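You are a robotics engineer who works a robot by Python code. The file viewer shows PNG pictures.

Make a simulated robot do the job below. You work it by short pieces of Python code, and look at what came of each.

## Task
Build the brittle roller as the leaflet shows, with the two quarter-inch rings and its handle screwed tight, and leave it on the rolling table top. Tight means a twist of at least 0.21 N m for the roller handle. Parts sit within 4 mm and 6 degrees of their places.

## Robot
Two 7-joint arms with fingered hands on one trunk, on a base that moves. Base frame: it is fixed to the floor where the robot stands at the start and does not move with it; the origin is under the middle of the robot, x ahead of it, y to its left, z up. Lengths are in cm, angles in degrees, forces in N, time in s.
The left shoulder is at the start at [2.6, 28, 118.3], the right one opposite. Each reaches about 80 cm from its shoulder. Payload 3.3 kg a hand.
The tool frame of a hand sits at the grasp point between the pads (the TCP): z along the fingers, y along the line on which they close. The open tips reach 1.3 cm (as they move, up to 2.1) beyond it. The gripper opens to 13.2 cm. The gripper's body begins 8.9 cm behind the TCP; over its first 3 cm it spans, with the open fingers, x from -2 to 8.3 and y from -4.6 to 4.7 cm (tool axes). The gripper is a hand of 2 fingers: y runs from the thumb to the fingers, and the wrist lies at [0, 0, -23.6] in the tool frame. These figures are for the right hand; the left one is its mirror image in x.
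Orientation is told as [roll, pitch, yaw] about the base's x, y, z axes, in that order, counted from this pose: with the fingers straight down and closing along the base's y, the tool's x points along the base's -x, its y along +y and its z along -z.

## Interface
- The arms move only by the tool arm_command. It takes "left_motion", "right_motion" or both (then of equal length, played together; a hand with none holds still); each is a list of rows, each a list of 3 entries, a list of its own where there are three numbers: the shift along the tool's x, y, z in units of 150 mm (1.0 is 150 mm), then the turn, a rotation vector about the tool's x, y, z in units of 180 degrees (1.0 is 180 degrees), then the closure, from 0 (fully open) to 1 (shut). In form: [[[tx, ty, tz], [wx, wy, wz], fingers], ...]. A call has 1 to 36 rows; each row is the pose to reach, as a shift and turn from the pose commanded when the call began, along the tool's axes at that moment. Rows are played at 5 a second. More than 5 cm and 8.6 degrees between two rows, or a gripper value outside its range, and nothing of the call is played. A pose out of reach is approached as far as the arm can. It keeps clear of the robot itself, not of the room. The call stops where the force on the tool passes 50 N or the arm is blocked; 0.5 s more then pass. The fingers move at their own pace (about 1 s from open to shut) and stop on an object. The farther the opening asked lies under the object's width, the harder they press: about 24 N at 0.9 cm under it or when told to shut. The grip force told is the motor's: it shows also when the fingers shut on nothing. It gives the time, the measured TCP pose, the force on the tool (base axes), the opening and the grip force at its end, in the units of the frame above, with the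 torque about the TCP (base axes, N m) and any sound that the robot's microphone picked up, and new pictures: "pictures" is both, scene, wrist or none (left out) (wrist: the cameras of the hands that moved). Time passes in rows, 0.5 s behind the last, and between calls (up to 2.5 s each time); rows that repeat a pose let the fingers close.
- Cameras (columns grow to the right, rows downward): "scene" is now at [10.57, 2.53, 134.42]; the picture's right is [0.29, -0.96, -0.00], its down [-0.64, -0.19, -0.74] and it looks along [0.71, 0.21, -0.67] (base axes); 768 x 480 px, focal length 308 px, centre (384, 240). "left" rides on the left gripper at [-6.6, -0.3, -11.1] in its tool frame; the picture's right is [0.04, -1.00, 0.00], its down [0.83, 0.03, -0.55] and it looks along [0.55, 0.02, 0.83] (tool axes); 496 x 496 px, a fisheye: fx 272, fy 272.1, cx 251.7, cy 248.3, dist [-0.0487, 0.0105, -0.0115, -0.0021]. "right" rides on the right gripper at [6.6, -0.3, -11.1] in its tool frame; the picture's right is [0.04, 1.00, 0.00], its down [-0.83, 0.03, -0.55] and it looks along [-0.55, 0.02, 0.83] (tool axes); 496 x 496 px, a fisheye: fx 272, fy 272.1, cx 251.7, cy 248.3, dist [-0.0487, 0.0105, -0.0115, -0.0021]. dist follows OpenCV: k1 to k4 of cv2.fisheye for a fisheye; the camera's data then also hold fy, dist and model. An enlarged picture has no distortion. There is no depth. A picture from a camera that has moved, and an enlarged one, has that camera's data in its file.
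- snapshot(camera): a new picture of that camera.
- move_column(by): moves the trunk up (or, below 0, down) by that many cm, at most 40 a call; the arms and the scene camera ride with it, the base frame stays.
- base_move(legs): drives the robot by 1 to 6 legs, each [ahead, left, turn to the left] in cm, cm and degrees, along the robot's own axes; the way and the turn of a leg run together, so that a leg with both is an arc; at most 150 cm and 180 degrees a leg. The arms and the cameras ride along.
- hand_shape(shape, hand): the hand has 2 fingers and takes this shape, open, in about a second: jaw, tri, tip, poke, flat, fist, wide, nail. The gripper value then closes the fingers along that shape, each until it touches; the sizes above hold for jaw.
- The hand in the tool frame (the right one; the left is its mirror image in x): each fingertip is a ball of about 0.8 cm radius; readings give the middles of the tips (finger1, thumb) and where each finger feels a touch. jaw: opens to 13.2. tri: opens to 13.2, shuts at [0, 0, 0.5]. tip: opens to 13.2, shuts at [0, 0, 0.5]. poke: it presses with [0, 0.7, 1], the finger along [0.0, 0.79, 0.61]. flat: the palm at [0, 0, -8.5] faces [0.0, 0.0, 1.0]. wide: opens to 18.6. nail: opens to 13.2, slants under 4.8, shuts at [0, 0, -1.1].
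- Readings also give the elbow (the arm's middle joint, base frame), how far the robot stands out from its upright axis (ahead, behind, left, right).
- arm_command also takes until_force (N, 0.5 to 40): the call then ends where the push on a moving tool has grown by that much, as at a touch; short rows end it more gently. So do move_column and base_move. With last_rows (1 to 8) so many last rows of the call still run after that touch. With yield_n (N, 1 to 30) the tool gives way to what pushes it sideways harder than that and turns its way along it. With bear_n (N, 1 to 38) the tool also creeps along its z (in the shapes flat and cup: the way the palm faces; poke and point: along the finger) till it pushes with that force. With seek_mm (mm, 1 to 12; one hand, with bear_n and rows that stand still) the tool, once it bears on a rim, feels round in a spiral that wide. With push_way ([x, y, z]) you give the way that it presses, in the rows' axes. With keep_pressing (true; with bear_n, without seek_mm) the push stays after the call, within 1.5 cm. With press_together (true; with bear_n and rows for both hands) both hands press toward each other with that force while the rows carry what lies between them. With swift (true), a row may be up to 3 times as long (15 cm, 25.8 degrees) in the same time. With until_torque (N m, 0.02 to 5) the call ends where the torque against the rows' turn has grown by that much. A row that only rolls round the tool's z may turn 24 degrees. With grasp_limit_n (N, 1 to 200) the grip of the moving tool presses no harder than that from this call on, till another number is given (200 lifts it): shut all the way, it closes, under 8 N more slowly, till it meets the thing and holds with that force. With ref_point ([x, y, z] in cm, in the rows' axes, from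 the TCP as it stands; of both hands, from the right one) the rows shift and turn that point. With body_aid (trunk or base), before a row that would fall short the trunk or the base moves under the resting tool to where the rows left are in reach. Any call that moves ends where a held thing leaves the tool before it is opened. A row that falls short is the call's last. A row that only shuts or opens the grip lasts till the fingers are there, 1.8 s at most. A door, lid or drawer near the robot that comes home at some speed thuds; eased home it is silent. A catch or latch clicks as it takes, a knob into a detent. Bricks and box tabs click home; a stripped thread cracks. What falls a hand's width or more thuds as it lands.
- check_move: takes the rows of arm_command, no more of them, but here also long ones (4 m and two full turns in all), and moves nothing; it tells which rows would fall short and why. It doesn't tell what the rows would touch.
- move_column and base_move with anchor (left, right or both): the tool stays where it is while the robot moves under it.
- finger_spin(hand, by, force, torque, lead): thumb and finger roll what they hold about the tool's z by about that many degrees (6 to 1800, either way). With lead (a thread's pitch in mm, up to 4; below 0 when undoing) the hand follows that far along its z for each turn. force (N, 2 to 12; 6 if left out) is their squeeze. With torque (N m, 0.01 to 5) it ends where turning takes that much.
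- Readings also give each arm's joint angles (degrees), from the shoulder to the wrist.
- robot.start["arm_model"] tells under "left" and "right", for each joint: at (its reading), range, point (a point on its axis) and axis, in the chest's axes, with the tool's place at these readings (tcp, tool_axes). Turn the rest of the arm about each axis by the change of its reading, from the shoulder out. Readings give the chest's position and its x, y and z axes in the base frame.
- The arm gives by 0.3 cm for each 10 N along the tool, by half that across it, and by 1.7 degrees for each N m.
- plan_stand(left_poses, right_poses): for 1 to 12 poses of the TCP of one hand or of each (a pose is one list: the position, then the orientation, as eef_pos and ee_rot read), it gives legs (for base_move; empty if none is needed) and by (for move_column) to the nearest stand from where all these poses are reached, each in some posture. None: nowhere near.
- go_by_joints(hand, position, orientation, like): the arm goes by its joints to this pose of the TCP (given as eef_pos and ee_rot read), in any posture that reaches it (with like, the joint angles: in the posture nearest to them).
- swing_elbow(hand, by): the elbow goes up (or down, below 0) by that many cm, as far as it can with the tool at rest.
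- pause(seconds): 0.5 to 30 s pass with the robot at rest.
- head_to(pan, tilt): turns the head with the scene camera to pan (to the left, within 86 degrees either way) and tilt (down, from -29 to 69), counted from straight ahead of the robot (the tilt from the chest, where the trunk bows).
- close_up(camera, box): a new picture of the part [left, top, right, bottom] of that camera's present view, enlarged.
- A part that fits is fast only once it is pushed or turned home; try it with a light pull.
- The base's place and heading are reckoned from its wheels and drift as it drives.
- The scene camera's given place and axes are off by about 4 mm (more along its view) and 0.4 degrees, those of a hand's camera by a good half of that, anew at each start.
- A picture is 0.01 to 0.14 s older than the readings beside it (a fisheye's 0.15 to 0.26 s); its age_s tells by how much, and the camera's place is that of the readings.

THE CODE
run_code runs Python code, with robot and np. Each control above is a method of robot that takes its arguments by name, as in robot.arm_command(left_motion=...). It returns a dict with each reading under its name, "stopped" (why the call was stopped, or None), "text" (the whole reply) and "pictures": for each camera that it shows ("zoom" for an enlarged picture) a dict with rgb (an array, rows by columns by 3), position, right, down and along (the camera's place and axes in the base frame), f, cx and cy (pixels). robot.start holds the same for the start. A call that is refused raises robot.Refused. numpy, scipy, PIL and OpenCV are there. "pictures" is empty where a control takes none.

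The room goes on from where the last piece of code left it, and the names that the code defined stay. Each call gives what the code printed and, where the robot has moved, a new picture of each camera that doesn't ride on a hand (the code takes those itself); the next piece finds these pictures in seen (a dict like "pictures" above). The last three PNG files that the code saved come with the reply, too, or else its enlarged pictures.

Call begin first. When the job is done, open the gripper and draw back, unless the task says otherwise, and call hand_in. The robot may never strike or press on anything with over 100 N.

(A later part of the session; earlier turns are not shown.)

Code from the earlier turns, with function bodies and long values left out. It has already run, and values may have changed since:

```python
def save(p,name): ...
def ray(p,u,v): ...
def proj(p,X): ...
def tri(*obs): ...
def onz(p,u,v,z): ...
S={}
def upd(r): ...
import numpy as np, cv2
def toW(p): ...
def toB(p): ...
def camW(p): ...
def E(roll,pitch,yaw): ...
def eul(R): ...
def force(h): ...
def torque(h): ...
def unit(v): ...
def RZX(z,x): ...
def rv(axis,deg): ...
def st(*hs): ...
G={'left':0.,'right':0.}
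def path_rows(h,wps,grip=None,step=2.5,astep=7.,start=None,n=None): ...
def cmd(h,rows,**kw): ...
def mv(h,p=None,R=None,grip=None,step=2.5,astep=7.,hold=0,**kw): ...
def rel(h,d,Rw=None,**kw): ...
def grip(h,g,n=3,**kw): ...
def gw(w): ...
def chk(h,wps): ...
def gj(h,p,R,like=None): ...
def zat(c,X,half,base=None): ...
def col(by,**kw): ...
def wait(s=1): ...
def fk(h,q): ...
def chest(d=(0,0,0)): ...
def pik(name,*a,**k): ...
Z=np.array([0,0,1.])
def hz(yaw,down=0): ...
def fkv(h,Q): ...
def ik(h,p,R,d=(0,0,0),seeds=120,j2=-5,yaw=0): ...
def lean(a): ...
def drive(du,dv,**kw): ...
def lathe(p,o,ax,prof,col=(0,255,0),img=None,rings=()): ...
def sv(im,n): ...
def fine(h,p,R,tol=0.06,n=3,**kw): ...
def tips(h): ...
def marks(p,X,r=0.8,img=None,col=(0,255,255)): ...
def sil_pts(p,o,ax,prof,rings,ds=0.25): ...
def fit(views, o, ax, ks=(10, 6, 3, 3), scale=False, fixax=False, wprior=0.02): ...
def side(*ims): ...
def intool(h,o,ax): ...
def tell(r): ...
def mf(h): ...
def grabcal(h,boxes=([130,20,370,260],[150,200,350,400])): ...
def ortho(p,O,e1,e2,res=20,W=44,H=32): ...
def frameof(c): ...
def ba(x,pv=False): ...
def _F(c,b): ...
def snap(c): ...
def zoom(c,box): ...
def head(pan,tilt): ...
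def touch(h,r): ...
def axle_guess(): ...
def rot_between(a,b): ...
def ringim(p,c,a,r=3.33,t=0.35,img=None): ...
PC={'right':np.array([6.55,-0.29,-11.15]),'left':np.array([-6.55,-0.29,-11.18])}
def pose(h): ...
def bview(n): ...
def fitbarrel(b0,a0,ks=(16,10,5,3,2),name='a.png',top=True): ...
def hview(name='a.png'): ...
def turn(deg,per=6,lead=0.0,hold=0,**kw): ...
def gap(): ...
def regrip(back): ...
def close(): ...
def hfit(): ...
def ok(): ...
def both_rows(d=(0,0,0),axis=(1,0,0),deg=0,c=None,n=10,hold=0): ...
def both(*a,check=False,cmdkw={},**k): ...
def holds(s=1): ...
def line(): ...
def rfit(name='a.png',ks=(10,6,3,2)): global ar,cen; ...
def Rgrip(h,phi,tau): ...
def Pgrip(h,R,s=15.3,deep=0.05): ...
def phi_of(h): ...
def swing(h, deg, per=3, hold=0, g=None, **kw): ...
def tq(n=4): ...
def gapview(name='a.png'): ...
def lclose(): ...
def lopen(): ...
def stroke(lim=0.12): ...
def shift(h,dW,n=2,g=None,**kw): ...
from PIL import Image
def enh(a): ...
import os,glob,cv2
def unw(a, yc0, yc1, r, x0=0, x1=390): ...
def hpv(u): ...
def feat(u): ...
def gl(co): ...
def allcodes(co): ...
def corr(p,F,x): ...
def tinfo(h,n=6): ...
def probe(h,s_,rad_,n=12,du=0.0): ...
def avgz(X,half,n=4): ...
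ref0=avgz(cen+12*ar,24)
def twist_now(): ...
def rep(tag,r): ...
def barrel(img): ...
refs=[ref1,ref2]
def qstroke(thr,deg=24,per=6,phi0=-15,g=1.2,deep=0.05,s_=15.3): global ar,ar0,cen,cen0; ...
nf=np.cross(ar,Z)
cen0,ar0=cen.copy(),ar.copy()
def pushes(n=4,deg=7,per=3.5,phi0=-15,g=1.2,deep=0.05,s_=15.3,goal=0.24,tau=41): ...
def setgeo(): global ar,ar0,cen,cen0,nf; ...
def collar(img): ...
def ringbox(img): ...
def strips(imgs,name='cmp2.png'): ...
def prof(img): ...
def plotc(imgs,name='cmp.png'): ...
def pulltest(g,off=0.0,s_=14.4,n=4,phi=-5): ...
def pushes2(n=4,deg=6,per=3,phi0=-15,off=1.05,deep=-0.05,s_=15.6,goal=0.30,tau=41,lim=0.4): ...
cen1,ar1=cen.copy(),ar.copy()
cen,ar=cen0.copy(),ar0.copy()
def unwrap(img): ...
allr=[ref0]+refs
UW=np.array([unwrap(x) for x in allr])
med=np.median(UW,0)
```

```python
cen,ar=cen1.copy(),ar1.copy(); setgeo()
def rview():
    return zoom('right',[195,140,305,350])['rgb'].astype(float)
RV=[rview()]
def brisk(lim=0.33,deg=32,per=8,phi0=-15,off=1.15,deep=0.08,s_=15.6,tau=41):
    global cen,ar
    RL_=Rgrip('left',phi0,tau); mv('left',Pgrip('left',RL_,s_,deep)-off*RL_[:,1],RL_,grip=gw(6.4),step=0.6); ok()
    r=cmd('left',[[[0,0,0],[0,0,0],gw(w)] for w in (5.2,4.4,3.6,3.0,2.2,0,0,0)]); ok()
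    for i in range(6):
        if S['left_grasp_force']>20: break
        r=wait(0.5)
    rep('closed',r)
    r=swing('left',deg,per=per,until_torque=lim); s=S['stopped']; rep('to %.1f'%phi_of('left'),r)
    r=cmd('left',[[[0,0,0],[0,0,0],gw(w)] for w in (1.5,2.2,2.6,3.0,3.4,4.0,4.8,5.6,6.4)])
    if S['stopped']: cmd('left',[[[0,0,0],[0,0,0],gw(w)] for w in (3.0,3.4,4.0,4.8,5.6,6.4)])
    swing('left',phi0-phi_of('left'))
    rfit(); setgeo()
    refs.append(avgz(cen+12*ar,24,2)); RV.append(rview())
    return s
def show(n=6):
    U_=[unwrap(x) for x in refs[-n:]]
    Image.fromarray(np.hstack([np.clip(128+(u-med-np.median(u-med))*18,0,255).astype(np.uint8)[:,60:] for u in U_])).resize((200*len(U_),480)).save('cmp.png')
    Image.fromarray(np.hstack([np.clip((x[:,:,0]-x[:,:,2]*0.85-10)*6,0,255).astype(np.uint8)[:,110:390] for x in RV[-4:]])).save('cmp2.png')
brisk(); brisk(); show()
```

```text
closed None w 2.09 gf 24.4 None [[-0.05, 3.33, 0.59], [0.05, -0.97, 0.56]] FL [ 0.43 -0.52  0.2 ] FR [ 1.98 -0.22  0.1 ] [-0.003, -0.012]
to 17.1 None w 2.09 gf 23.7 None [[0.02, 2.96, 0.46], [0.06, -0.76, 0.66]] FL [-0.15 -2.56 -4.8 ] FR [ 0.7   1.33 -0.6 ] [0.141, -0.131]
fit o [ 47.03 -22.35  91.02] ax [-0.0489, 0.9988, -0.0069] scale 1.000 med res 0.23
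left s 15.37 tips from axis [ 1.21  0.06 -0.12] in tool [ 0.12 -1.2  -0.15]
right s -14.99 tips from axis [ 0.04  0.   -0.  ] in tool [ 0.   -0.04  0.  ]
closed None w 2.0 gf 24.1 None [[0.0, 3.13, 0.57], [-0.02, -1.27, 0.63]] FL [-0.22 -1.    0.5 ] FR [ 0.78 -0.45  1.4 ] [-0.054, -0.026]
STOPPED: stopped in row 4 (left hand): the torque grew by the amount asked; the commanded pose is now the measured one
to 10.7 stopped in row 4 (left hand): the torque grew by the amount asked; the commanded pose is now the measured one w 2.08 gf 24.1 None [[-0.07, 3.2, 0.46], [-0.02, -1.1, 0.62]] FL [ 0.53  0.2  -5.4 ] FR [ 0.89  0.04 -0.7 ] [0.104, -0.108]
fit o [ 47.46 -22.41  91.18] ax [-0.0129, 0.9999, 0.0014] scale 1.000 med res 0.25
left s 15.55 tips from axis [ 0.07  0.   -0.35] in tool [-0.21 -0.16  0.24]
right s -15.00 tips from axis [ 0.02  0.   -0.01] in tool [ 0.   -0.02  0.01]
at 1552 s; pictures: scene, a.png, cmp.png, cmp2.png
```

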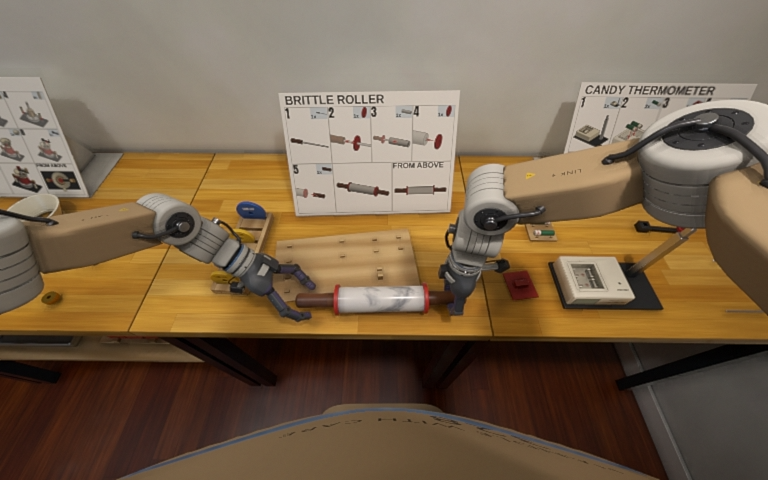

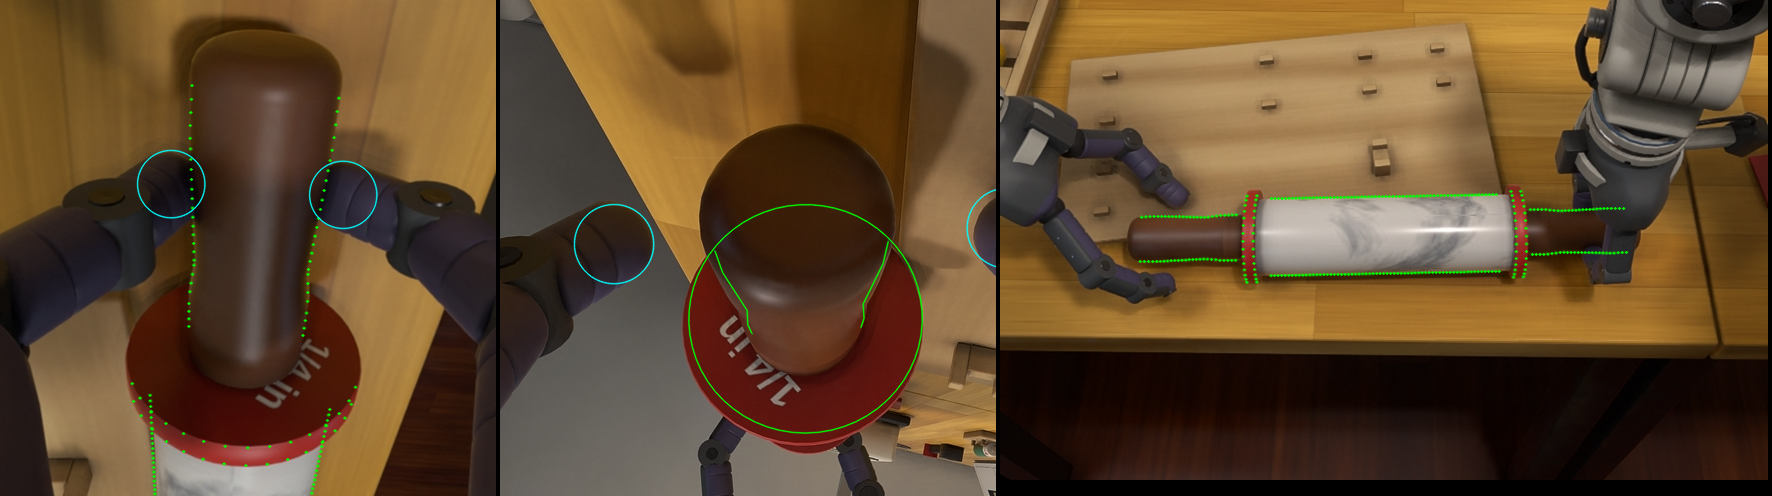

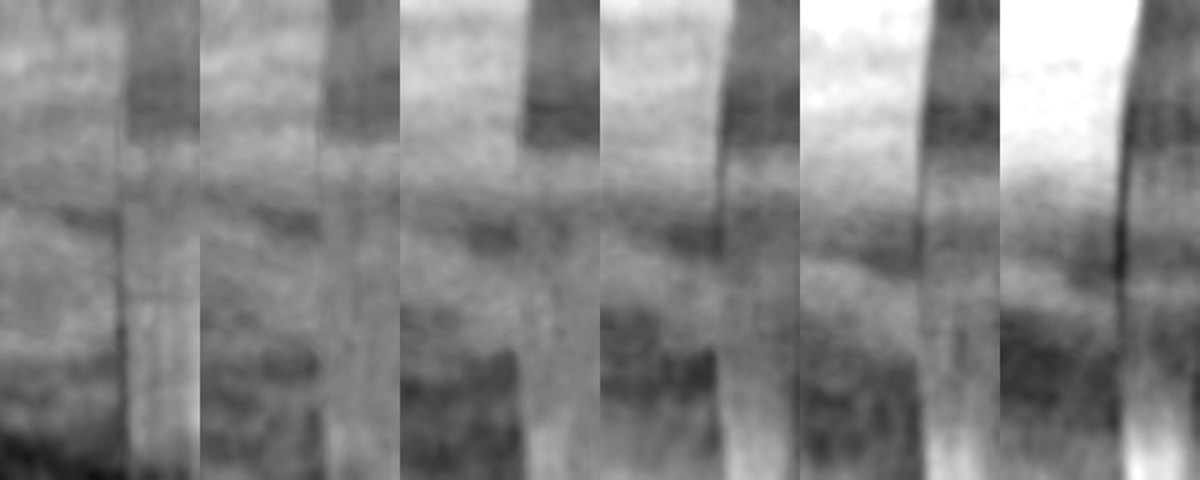

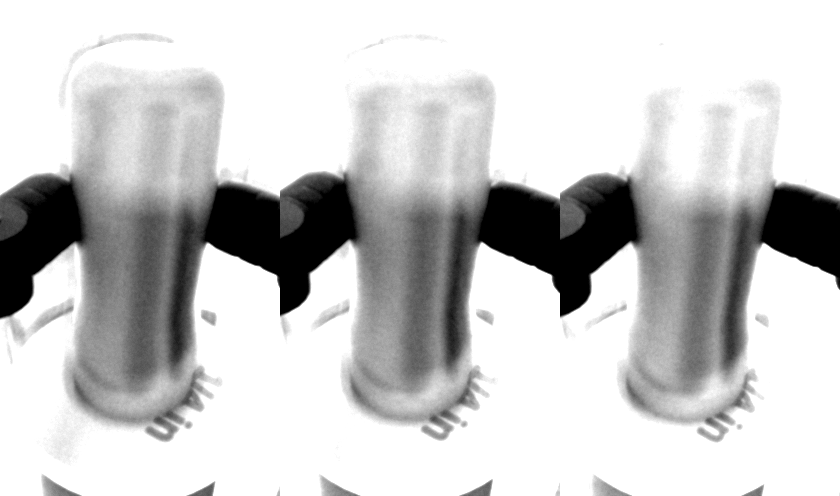

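```python
def hp2(x):
    f=cv2.GaussianBlur((x[:,:,0]-x[:,:,2]*0.85).astype(np.float32),(0,0),2.0)
    f=np.log(f.clip(3,None)); return np.clip(128+(f-cv2.GaussianBlur(f,(0,0),12))*1400,0,255).astype(np.uint8)
Image.fromarray(np.hstack([hp2(x)[:,150:370] for x in RV])).resize((1320,992)).save('cmp2.png')
sc=snap('scene'); save(zat('scene',cen+9*ar+2*nf,40,sc),'m.png')
print(onz(sc,277,240,88.6),onz(sc,410,230,88.6))
lp=snap('left'); save(zoom('left',[170,130,370,330]),'l.png')
```

```text
[65.1   4.19 88.6 ] [ 68.09 -30.04  88.6 ]
at 1552 s; pictures: cmp2.png, m.png, l.png
```

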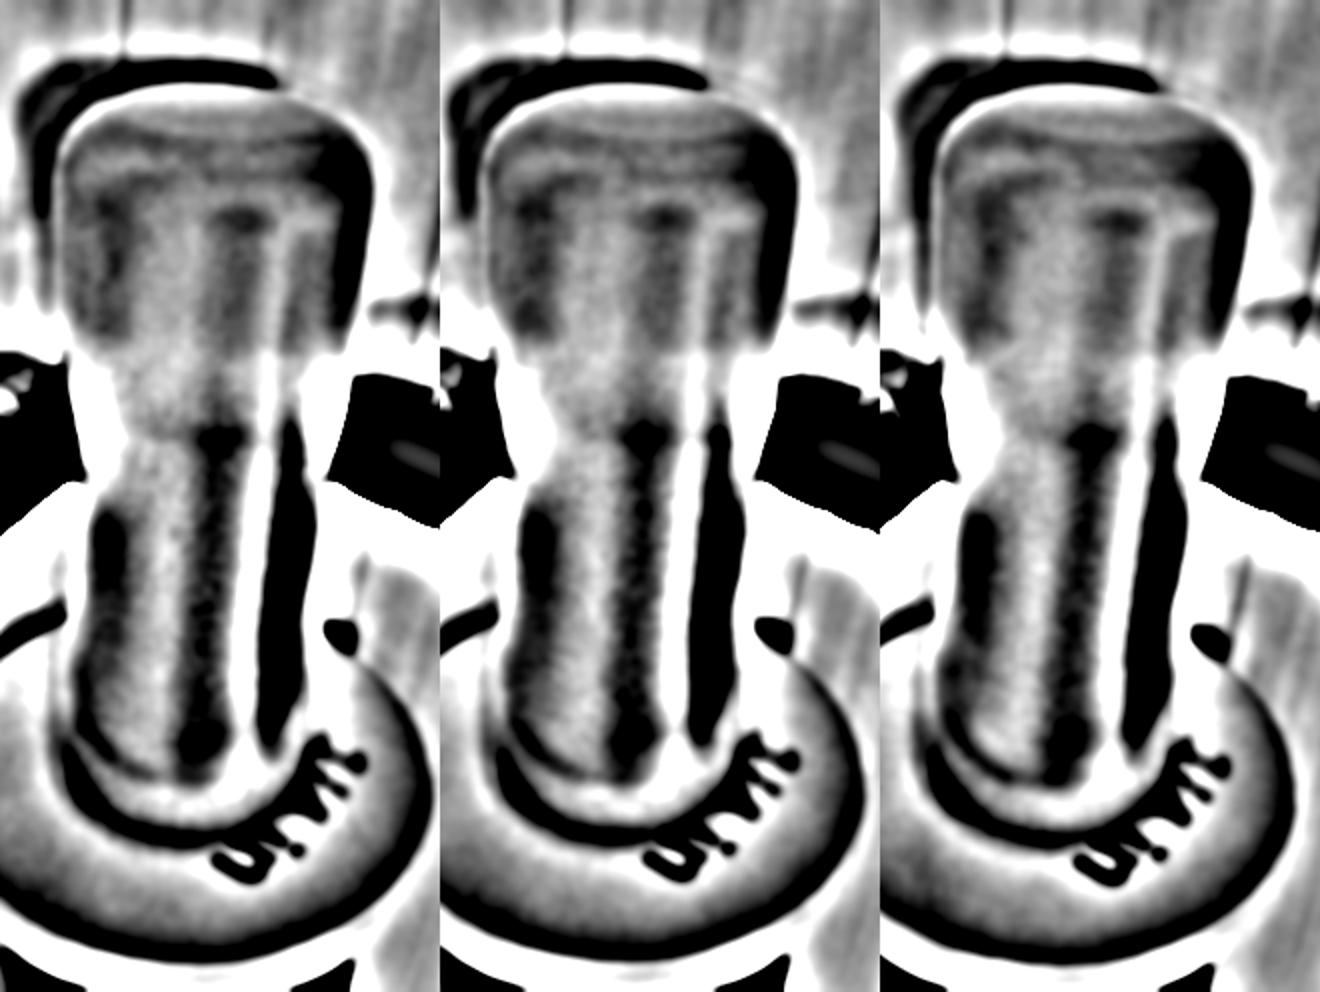

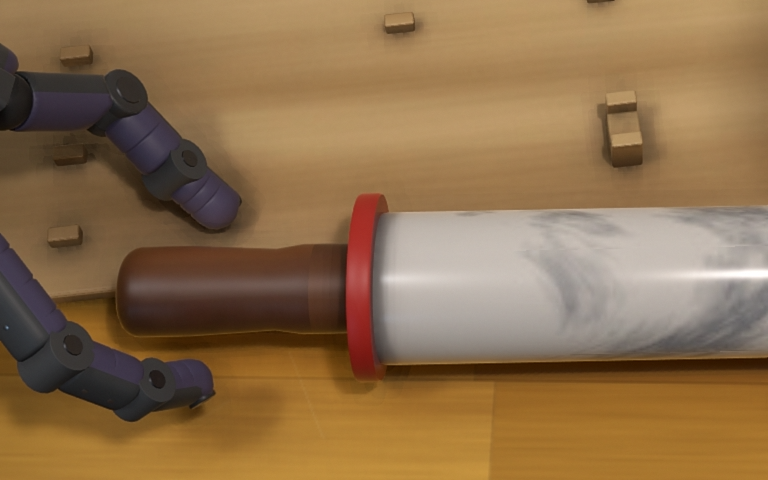

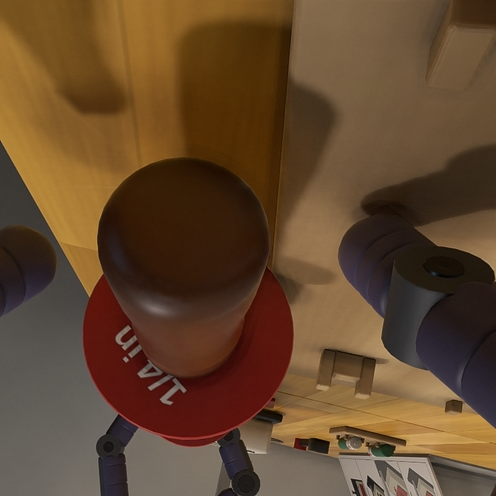

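```python
def nudge(d):
    global cen,ar
    RL_=Rgrip('left',0,41); mv('left',Pgrip('left',RL_,15.3,0.0),RL_,step=0.6); ok()
    cmd('left',[[[0,0,0],[0,0,0],gw(w)] for w in (5.4,4.6,4.0,3.4)])
    r=shift('left',(d+0.15*np.sign(d))*nf,n=10,until_force=12); rep('nudged',r)
    r=cmd('left',[[[0,0,0],[0,0,0],gw(5.2)]]*2)
    cen=cen+d/2*nf; ar=unit(ar+d/30*nf); rfit(); setgeo()
nudge(-1.4)
refs.append(avgz(cen+12*ar,24,2))
brisk(off=1.0); 
if ar[0]>-0.035: nudge(-1.0)
brisk(off=1.0); show()
```

```text
nudged None w 3.43 gf 0.1 None [[0.02, 2.49, 0.49], [-0.03, -2.82, 0.55]] FL [ 2.76  0.31 -0.8 ] FR [1.19 0.46 1.8 ] [-0.049, -0.07]
fit o [ 46.95 -22.39  91.16] ax [-0.0466, 0.9989, -0.0064] scale 1.000 med res 0.24
left s 15.37 tips from axis [-0.64 -0.03 -0.31] in tool [-0.19  0.64  0.25]
right s -14.84 tips from axis [-0.03 -0.   -0.1 ] in tool [0.   0.03 0.09]
closed None w 2.23 gf 24.2 None [[0.06, 3.34, 0.62], [-0.01, -1.14, 0.61]] FL [0.71 0.12 0.  ] FR [ 1.1  -0.48  0.3 ] [-0.036, 0.009]
to 17.1 None w 2.29 gf 23.8 None [[-0.07, 3.33, 0.54], [-0.01, -1.14, 0.61]] FL [ 0.62 -0.82 -4.9 ] FR [0.12 0.27 0.5 ] [0.089, -0.12]
fit o [ 47.4  -22.48  91.21] ax [-0.0136, 0.9999, -0.0044] scale 1.000 med res 0.25
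left s 15.45 tips from axis [ 0.12  0.   -0.21] in tool [-0.1  -0.17  0.13]
right s -14.92 tips from axis [-0.   -0.   -0.17] in tool [0.   0.   0.17]
nudged None w 3.55 gf 0.1 None [[0.04, 2.54, 0.57], [0.01, -2.8, 0.47]] FL [2.4  1.24 1.3 ] FR [ 1.33 -0.7  -0.2 ] [-0.059, -0.024]
fit o [ 47.1  -22.42  91.3 ] ax [-0.0356, 0.9994, -0.0006] scale 1.000 med res 0.24
left s 15.07 tips from axis [-0.54 -0.02 -0.3 ] in tool [-0.18  0.54  0.23]
right s -14.76 tips from axis [-0.02 -0.   -0.22] in tool [0.   0.02 0.22]
closed None w 2.25 gf 23.5 None [[-0.02, 3.52, 0.64], [0.08, -0.99, 0.59]] FL [ 0.41 -0.07 -1.3 ] FR [ 0.44 -0.74 -0.2 ] [-0.068, -0.013]
to 16.5 None w 2.34 gf 24.0 None [[0.03, 3.41, 0.51], [0.08, -0.99, 0.59]] FL [-0.68  0.19 -4.2 ] FR [-0.63  0.06  0.7 ] [0.191, -0.158]
fit o [ 47.47 -22.4   91.34] ax [-0.0106, 0.9999, 0.0014] scale 1.000 med res 0.24
left s 15.63 tips from axis [ 0.27  0.   -0.52] in tool [-0.29 -0.39  0.34]
right s -14.92 tips from axis [-0.02 -0.   -0.04] in tool [-0.    0.02  0.04]
at 1591 s; pictures: scene, a.png, cmp.png, cmp2.png
```

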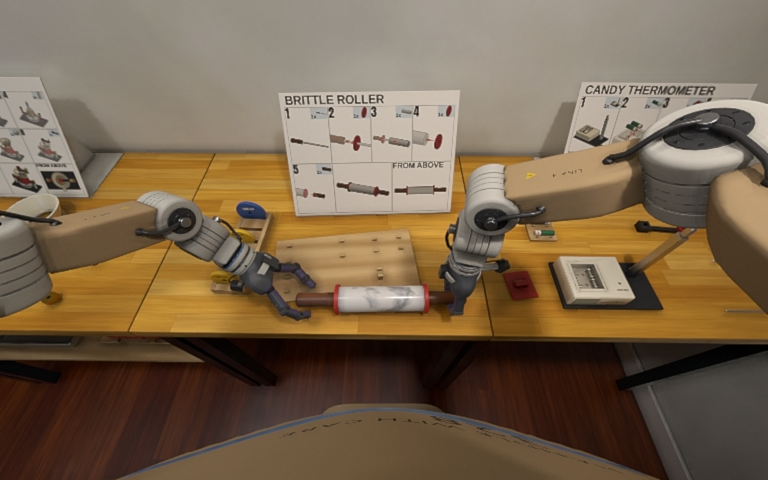

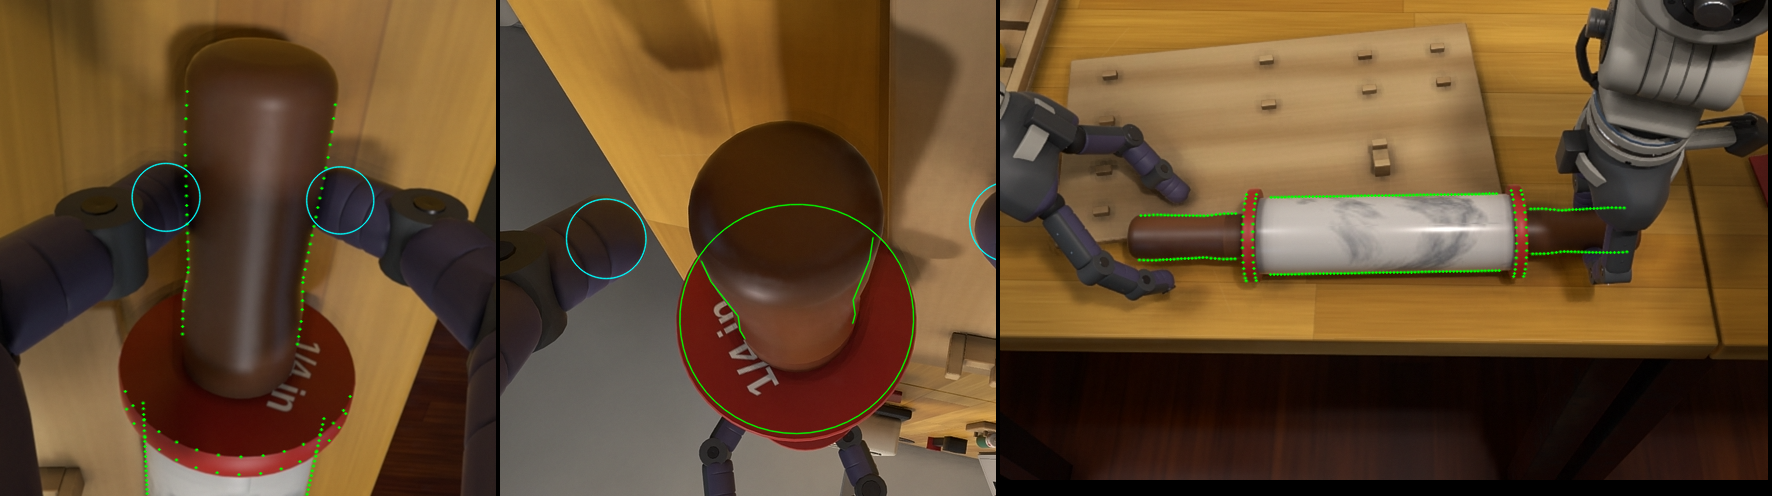

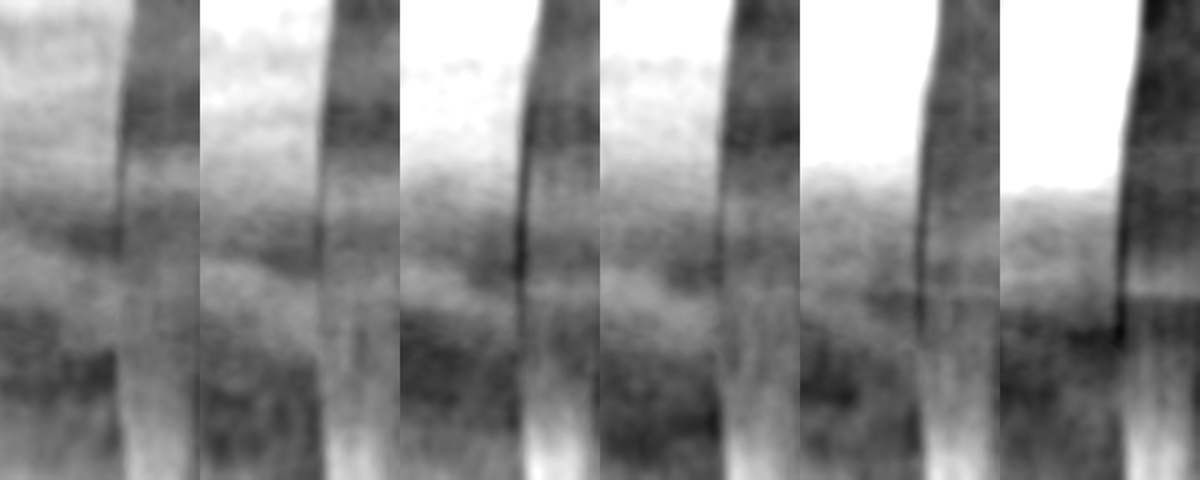

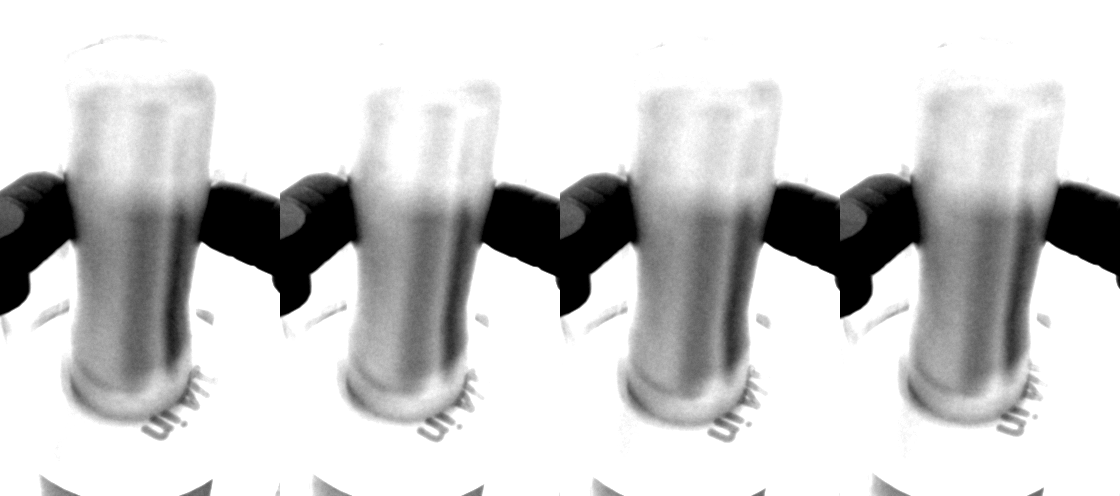

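```python
def barrel(img):
    a=img.astype(np.float32); x0,y0,w_,h_=ringbox(img)
    xs=np.arange(x0+70,min(x0+295,767)); b=cv2.GaussianBlur(a[...,2],(0,0),1.2); gy=np.gradient(b,axis=0); yc=y0+h_/2
    yt=np.array([int(yc-165)+np.argmax(gy[max(0,int(yc-165)):int(yc-90),x]) for x in xs]); yb=np.array([int(yc+90)+np.argmin(gy[int(yc+90):int(yc+165),x]) for x in xs])
    pt=np.polyval(np.polyfit(xs,yt,1),xs); pb=np.polyval(np.polyfit(xs,yb,1),xs)
    th=np.radians(np.arange(-85,20,0.25)); Y=(pt+pb)[None,:]/2+((pb-pt)/2)[None,:]*np.sin(th)[:,None]; X=np.broadcast_to(xs[None,:],Y.shape)
    return cv2.resize(cv2.remap(a,X.astype(np.float32),Y.astype(np.float32),cv2.INTER_LINEAR),(200,420))
Image.fromarray(np.clip((np.hstack([barrel(x) for x in refs[-8:]])-110)*2.8,0,255).astype(np.uint8)).save('cmp.png')
Image.fromarray(np.hstack([hp2(x)[:,150:370] for x in RV[1:]])).resize((1600,900)).save('cmp2.png')
```

```text
at 1591 s; pictures: cmp.png, cmp2.png
```

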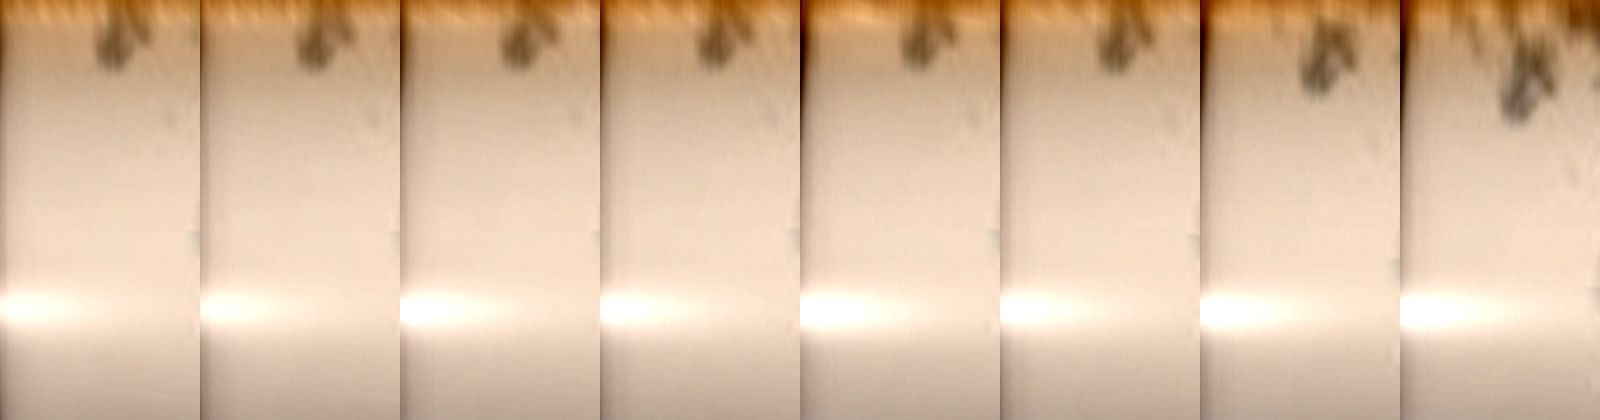

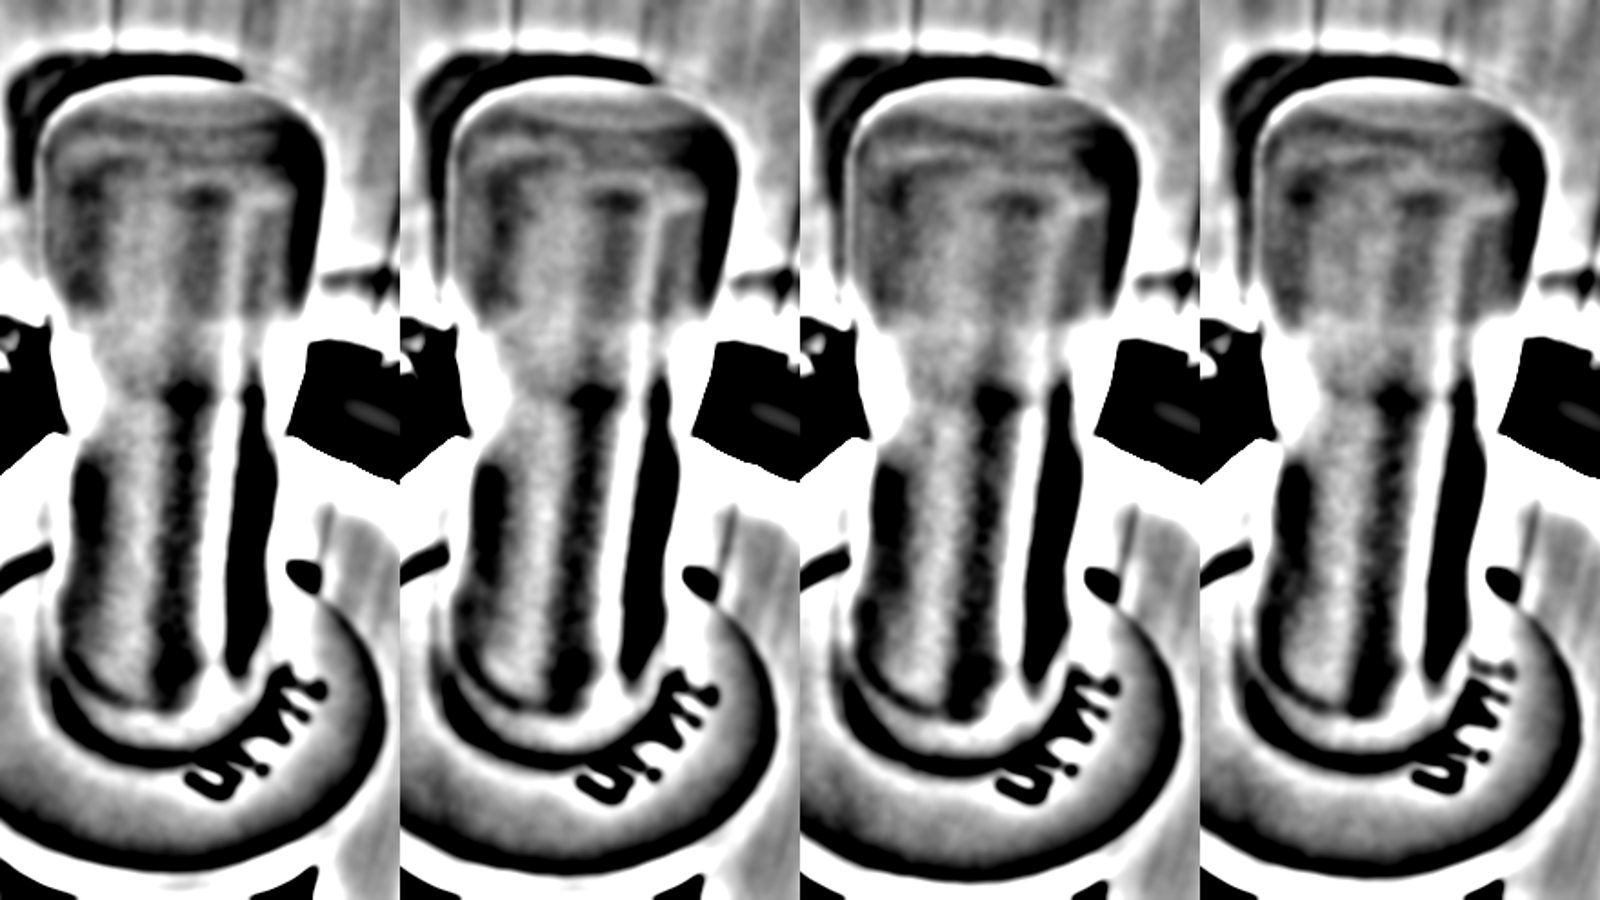

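```python
nudge(-1.5)
shift('right',[0,0,-0.2]); ok(); r=wait(0.6); print(mf('right'),r.get('right_touch'))
refs.append(avgz(cen+12*ar,24,2))
s1_=brisk(lim=0.27,off=1.0,deep=0.0)
if ar[0]>-0.035: nudge(-1.0)
s2_=brisk(lim=0.27,off=1.0,deep=0.0)
def show2(n=4):
    A=np.hstack([cv2.resize(np.clip((lambda u:(u-cv2.GaussianBlur(u,(0,0),sigmaX=1,sigmaY=25)))(unwrap(x))*25+128,0,255).astype(np.uint8)[:,60:],(200,480)) for x in refs[-n:]])
    B=np.clip((np.hstack([barrel(x) for x in refs[-n:]])-110)*2.8,0,255).astype(np.uint8)
    Image.fromarray(np.vstack([np.dstack([A]*3),B])).save('cmp.png')
show2(6)
```

```text
nudged None w 3.42 gf 0.0 None [[-0.04, 2.44, 0.53], [0.07, -2.79, 0.56]] FL [ 2.28  0.96 -0.1 ] FR [ 1.87 -0.72  0.3 ] [0.028, -0.138]
fit o [ 47.04 -22.43  91.21] ax [-0.0454, 0.999, -0.0045] scale 1.000 med res 0.24
left s 15.26 tips from axis [-0.66 -0.03 -0.02] in tool [0.   0.66 0.03]
right s -14.93 tips from axis [-0.04 -0.   -0.09] in tool [0.   0.04 0.09]
[ 1.71 -1.01  3.15] [[-0.04, 1.36, 0.31], [-0.01, -1.62, 0.29]]
closed None w 1.33 gf 24.1 None [[0.05, 2.97, 0.63], [-0.03, -1.32, 0.66]] FL [0.95 1.66 0.3 ] FR [ 1.18 -0.3   1.2 ] [-0.089, -0.045]
STOPPED: stopped in row 4 (left hand): the torque grew by the amount asked; the commanded pose is now the measured one
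to 6.8 stopped in row 4 (left hand): the torque grew by the amount asked; the commanded pose is now the measured one w 1.67 gf 24.4 None [[0.01, 2.88, 0.56], [0.03, -1.02, 0.64]] FL [-0.8   1.66  0.6 ] FR [-0.75 -0.22  1.7 ] [0.016, -0.028]
fit o [ 47.35 -22.29  91.3 ] ax [-0.0137, 0.9999, -0.0069] scale 1.000 med res 0.24
left s 15.50 tips from axis [ 0.24  0.   -0.3 ] in tool [-0.14 -0.3   0.18]
right s -14.86 tips from axis [-0.02 -0.   -0.17] in tool [0.   0.02 0.17]
nudged None w 3.51 gf 0.1 None [[0.03, 2.52, 0.52], [0.0, -2.7, 0.44]] FL [ 1.11  0.28 -1.  ] FR [-0.16 -0.37  2.9 ] [0.008, -0.154]
fit o [ 47.06 -22.31  91.16] ax [-0.0434, 0.999, -0.0057] scale 1.000 med res 0.23
left s 15.30 tips from axis [-0.52 -0.02 -0.07] in tool [-0.04  0.52  0.07]
right s -14.91 tips from axis [-0.01 -0.   -0.17] in tool [0.   0.02 0.17]
closed None w 2.43 gf 24.5 None [[-0.03, 3.65, 0.52], [0.01, -0.91, 0.56]] FL [ 1.18 -1.29  0.1 ] FR [1.22 1.54 3.3 ] [-0.015, -0.109]
STOPPED: stopped in row 4 (left hand): the torque grew by the amount asked; the commanded pose is now the measured one
to 2.5 stopped in row 4 (left hand): the torque grew by the amount asked; the commanded pose is now the measured one w 2.56 gf 23.9 None [[-0.03, 3.65, 0.52], [-0.02, -0.79, 0.63]] FL [ 0.33 -0.25  0.1 ] FR [-1.11  0.71  2.4 ] [0.018, -0.073]
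fit o [ 47.24 -22.39  91.18] ax [-0.011, 0.9999, -0.0035] scale 1.000 med res 0.24
left s 15.60 tips from axis [ 0.26  0.   -0.13] in tool [-0.03 -0.29  0.05]
right s -15.00 tips from axis [ 0.01 -0.   -0.13] in tool [ 0.   -0.01  0.13]
at 1629 s; pictures: scene, a.png, cmp.png
```

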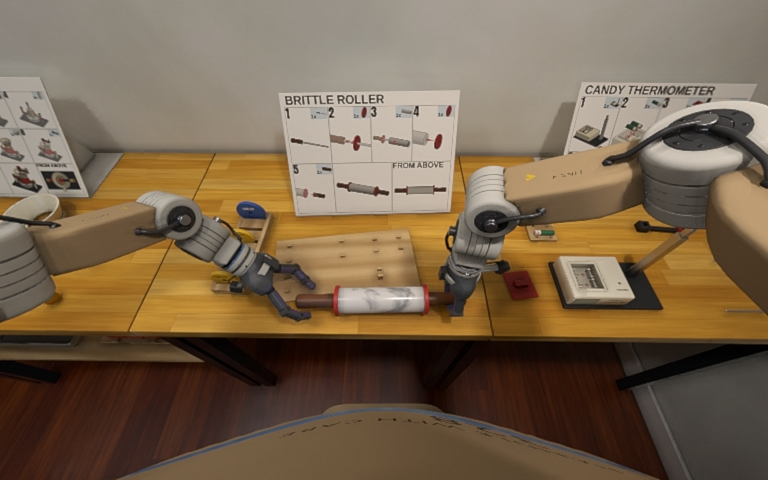

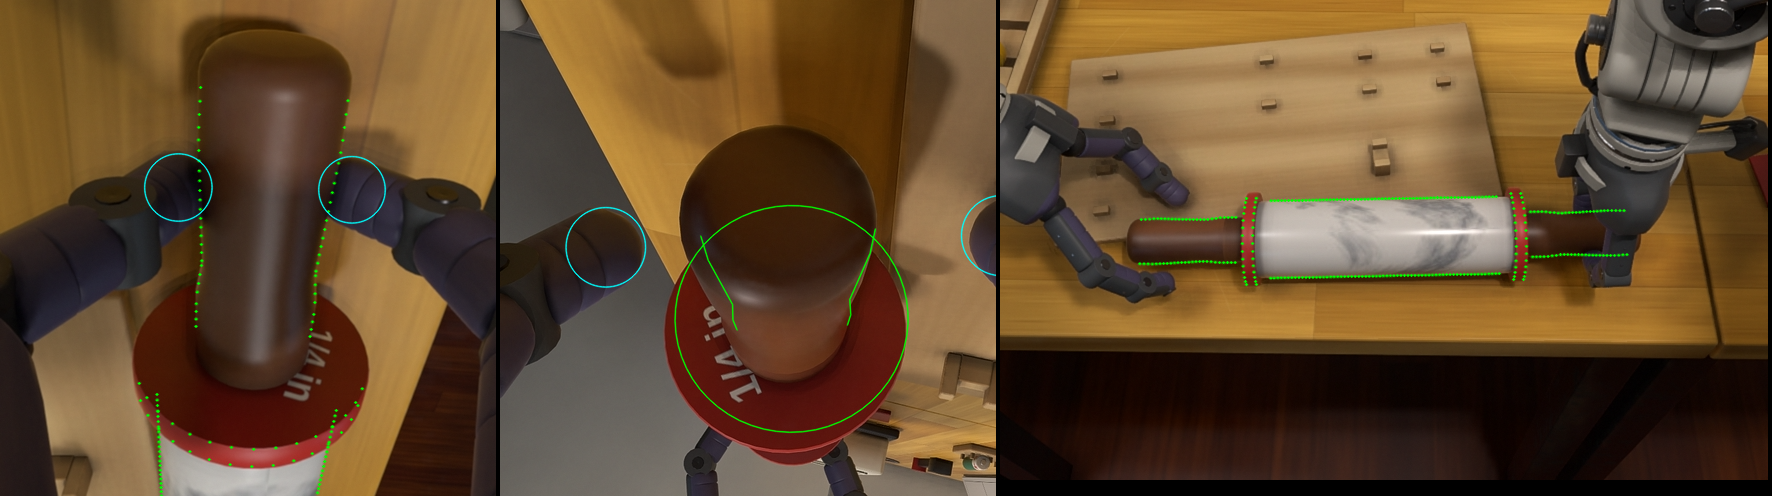

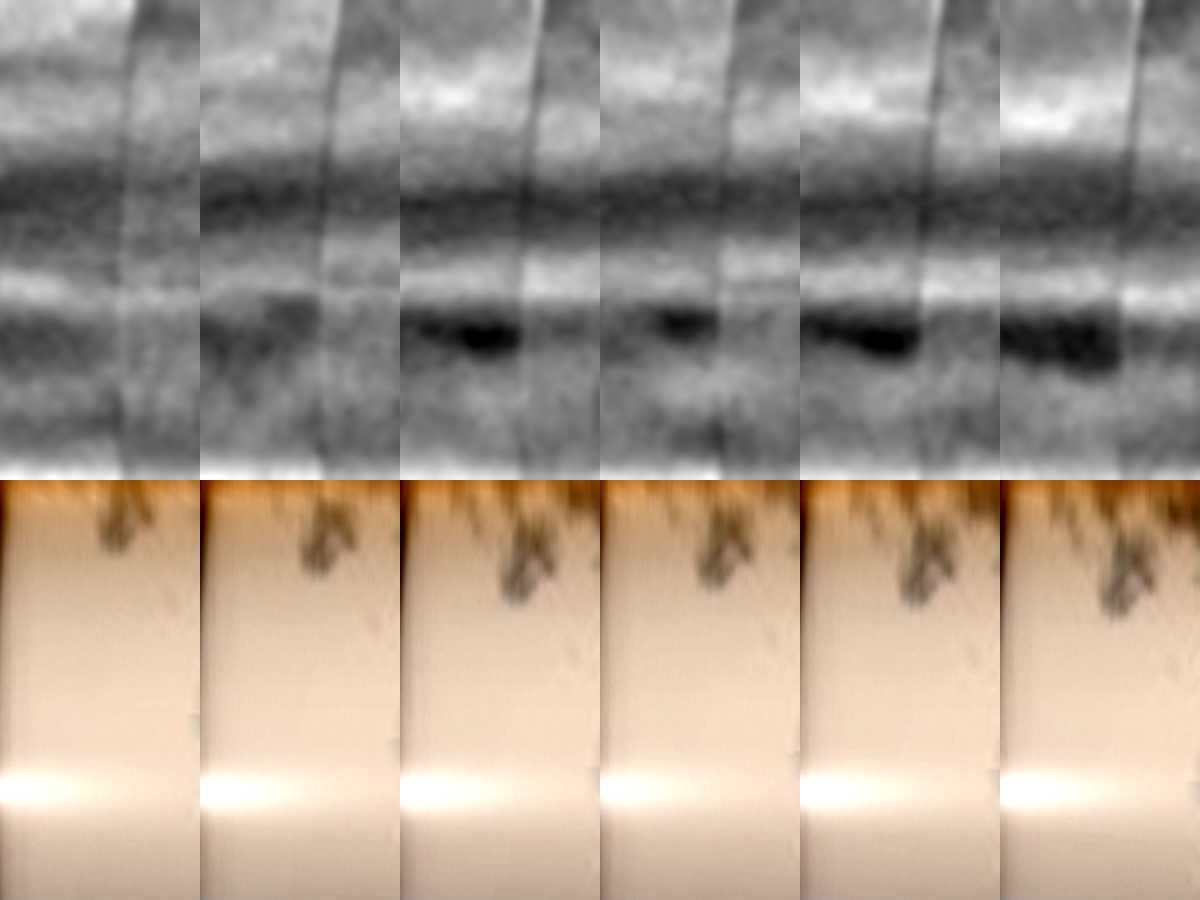

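```python
RL_=Rgrip('left',0,41); mv('left',Pgrip('left',RL_,15.3,0.0),RL_,step=0.6); ok()
cmd('left',[[[0,0,0],[0,0,0],gw(w)] for w in (5.4,4.6,4.0,3.5)])
shift('right',[0,0,0.08]); ok()
r=cmd('right',[[[0,0,0],[0,0,0],gw(w)] for w in (2.0,2.4,2.8,3.2,3.6,3.6)]); print(S['stopped'])
r=wait(1)
# roll it back a little with both cages
r=both([-0.5,0,0],n=8); print(S['stopped'])
r=shift('left',-0.9*nf,n=10,until_force=10); print(S['stopped'],force('left'),force('right'))
wait(1)
rows=[[[0,0,0],[0,0,0],gw(w)] for w in (3.9,4.3,4.7,5.1,5.5)]
r=upd(robot.arm_command(left_motion=rows,right_motion=rows,pictures='none')); G['left']=G['right']=gw(5.5); tell(r)
cen=cen-0.7*nf; ar=unit(ar-0.02*nf)
rfit(); a0=(cen.copy(),ar.copy()); z0=zat('scene',cen,70)['rgb']
wait(15)
z1=zat('scene',a0[0],70)['rgb']; rfit(); print(a0,cen,ar); st('left','right')
```

```text
None
None
None [ 2.56 -0.15 -0.2 ] [-0.1   0.26 -0.8 ]
fit o [ 46.86 -22.4   91.18] ax [-0.0314, 0.9995, -0.0027] scale 1.000 med res 0.23
left s 15.12 tips from axis [-0.82 -0.03 -0.23] in tool [-0.14  0.82  0.19]
right s -14.86 tips from axis [-0.33 -0.01 -0.15] in tool [-0.01  0.33  0.15]
fit o [ 46.85 -22.41  91.22] ax [-0.0324, 0.9995, -0.0004] scale 1.000 med res 0.24
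left s 15.14 tips from axis [-0.78 -0.03 -0.3 ] in tool [-0.18  0.78  0.24]
right s -14.85 tips from axis [-0.33 -0.01 -0.16] in tool [-0.01  0.33  0.15]
(array([ 46.86, -22.4 ,  91.18]), array([-0.03,  1.  , -0.  ])) [ 46.85 -22.41  91.22] [-0.03  1.   -0.  ]
left p [45.58 -7.   91.35] x [0.004, -0.757, 0.653] z [0.007, -0.653, -0.757] F [ 0.08  0.18 -0.6 ] T [ 0.03 -0.01 -0.01] w 5.37 gf 0.0 q [51.4, 44.6, -86.1, 87.4, -40.0, 8.4, -57.1]
right p [ 46.94 -37.26  91.53] x [0.051, -0.999, 0.001] z [0.017, 0.0, -1.0] F [0.53 0.2  0.3 ] T [ 0.04 -0.01 -0.04] w 5.53 gf 0.0 q [82.8, 9.4, -121.6, 86.5, -56.6, -6.4, -15.7]
at 1657 s; pictures: scene, a.png
```

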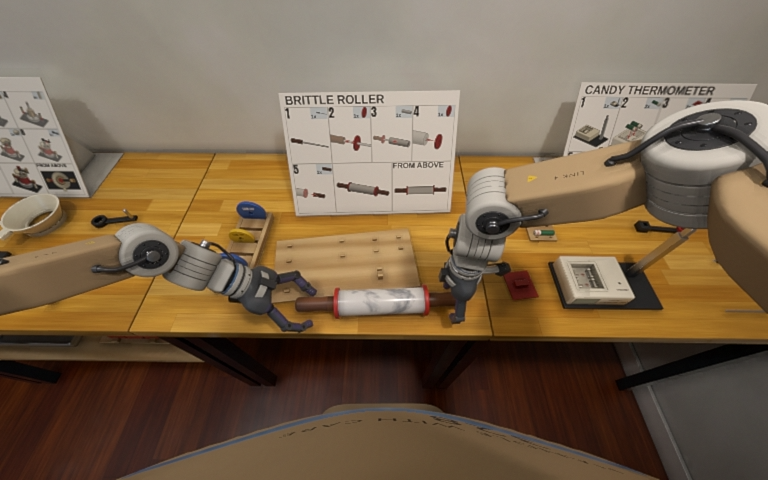

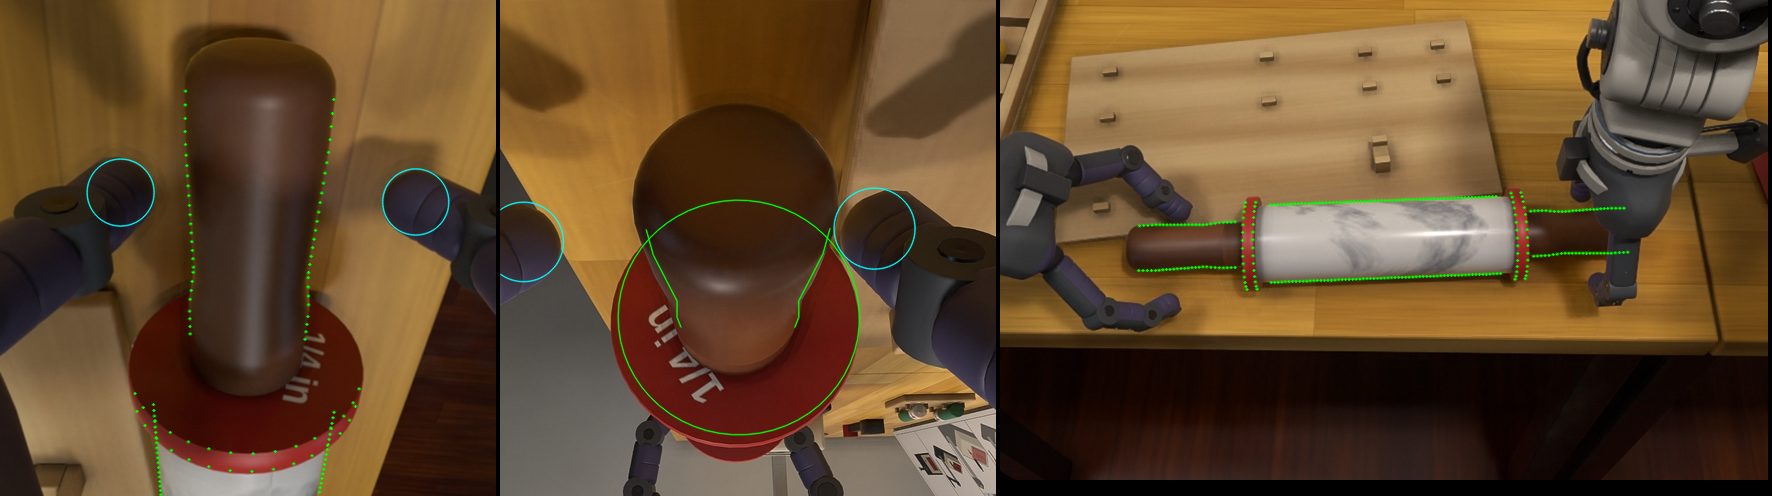

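```python
setgeo()
shift('left',[0.6,0,0]); ok()
shift('left',[0,1.0,12],n=8); ok()
shift('right',[0,0,12],n=8); ok()
p_,R_=pose('left'); mv('left',np.array([42.0,14.0,112.0]),R_,grip=0.0); ok()
ims_=[]
for s_ in (-9.8,9.8):
    R=RZX(-Z,-ar); camoff=R@PC['right']; tgt=cen+s_*ar; P=np.array([tgt[0]-camoff[0],tgt[1]-camoff[1],101.5])
    mv('right',P,R,grip=0.0); ok(); wait(0.6)
    w=snap('right'); ims_.append(zat('right',cen+s_*ar,52,w)['rgb']); print(w['position'],(w['position']-cen)@ar)
sv(side(*ims_),'a.png')
```

```text
[ 47.16 -32.09 112.97] -9.684523513605235
  > right hand out of reach, approached as far as the arm can: row 2 (row 2: the arm would meet the robot's body; short by 0.8 cm and 0.0 degrees)
[ 47.16 -27.97 112.86] -5.567160557471265
at 1668 s; pictures: scene, a.png
```

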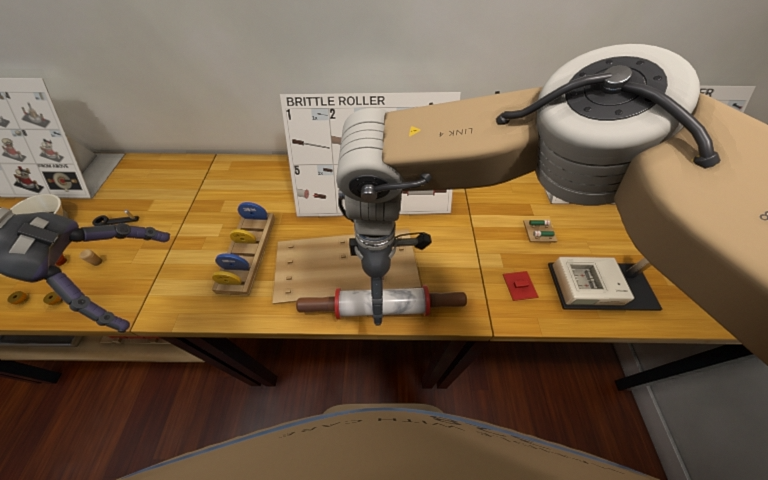

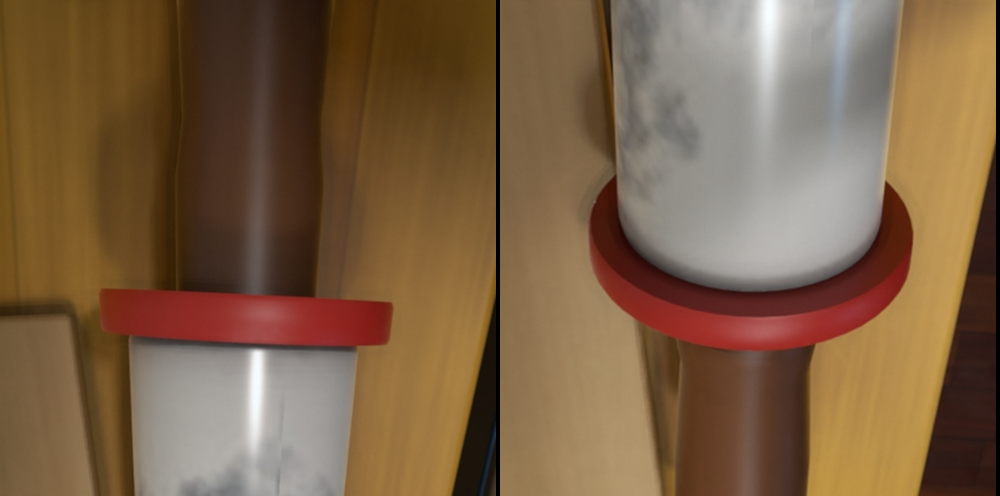

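```python
R=RZX(-Z,-ar)
mv('right',np.array([46.0,-42.0,110.0]),R,grip=0.0); ok()
R=Rgrip('left',0,15); camoff=R@PC['left']; tgt=cen+9.8*ar
P=np.array([tgt[0]-camoff[0],tgt[1]-camoff[1],103.0]); print(P)
r=chk('left',[(P+[0,0,6],R),(P,R)])
if 'every row' in r['text']:
    cmd('left',path_rows('left',[(P+[0,0,6],R),(P,R)],step=2.0),until_force=5); ok(); wait(0.6)
    w=snap('left'); print((w['position']-cen)@ar); save(zat('left',cen+9.8*ar,52,w),'a.png')
```

```text
[ 46.54 -21.84 103.  ]
every row is in reach
left fingertips at the last pose, as now bent (base frame): [[54.7, -13.8, 102.5], [68.1, -7.3, 102.5]]
9.83405137851692
at 1689 s; pictures: scene, a.png
```

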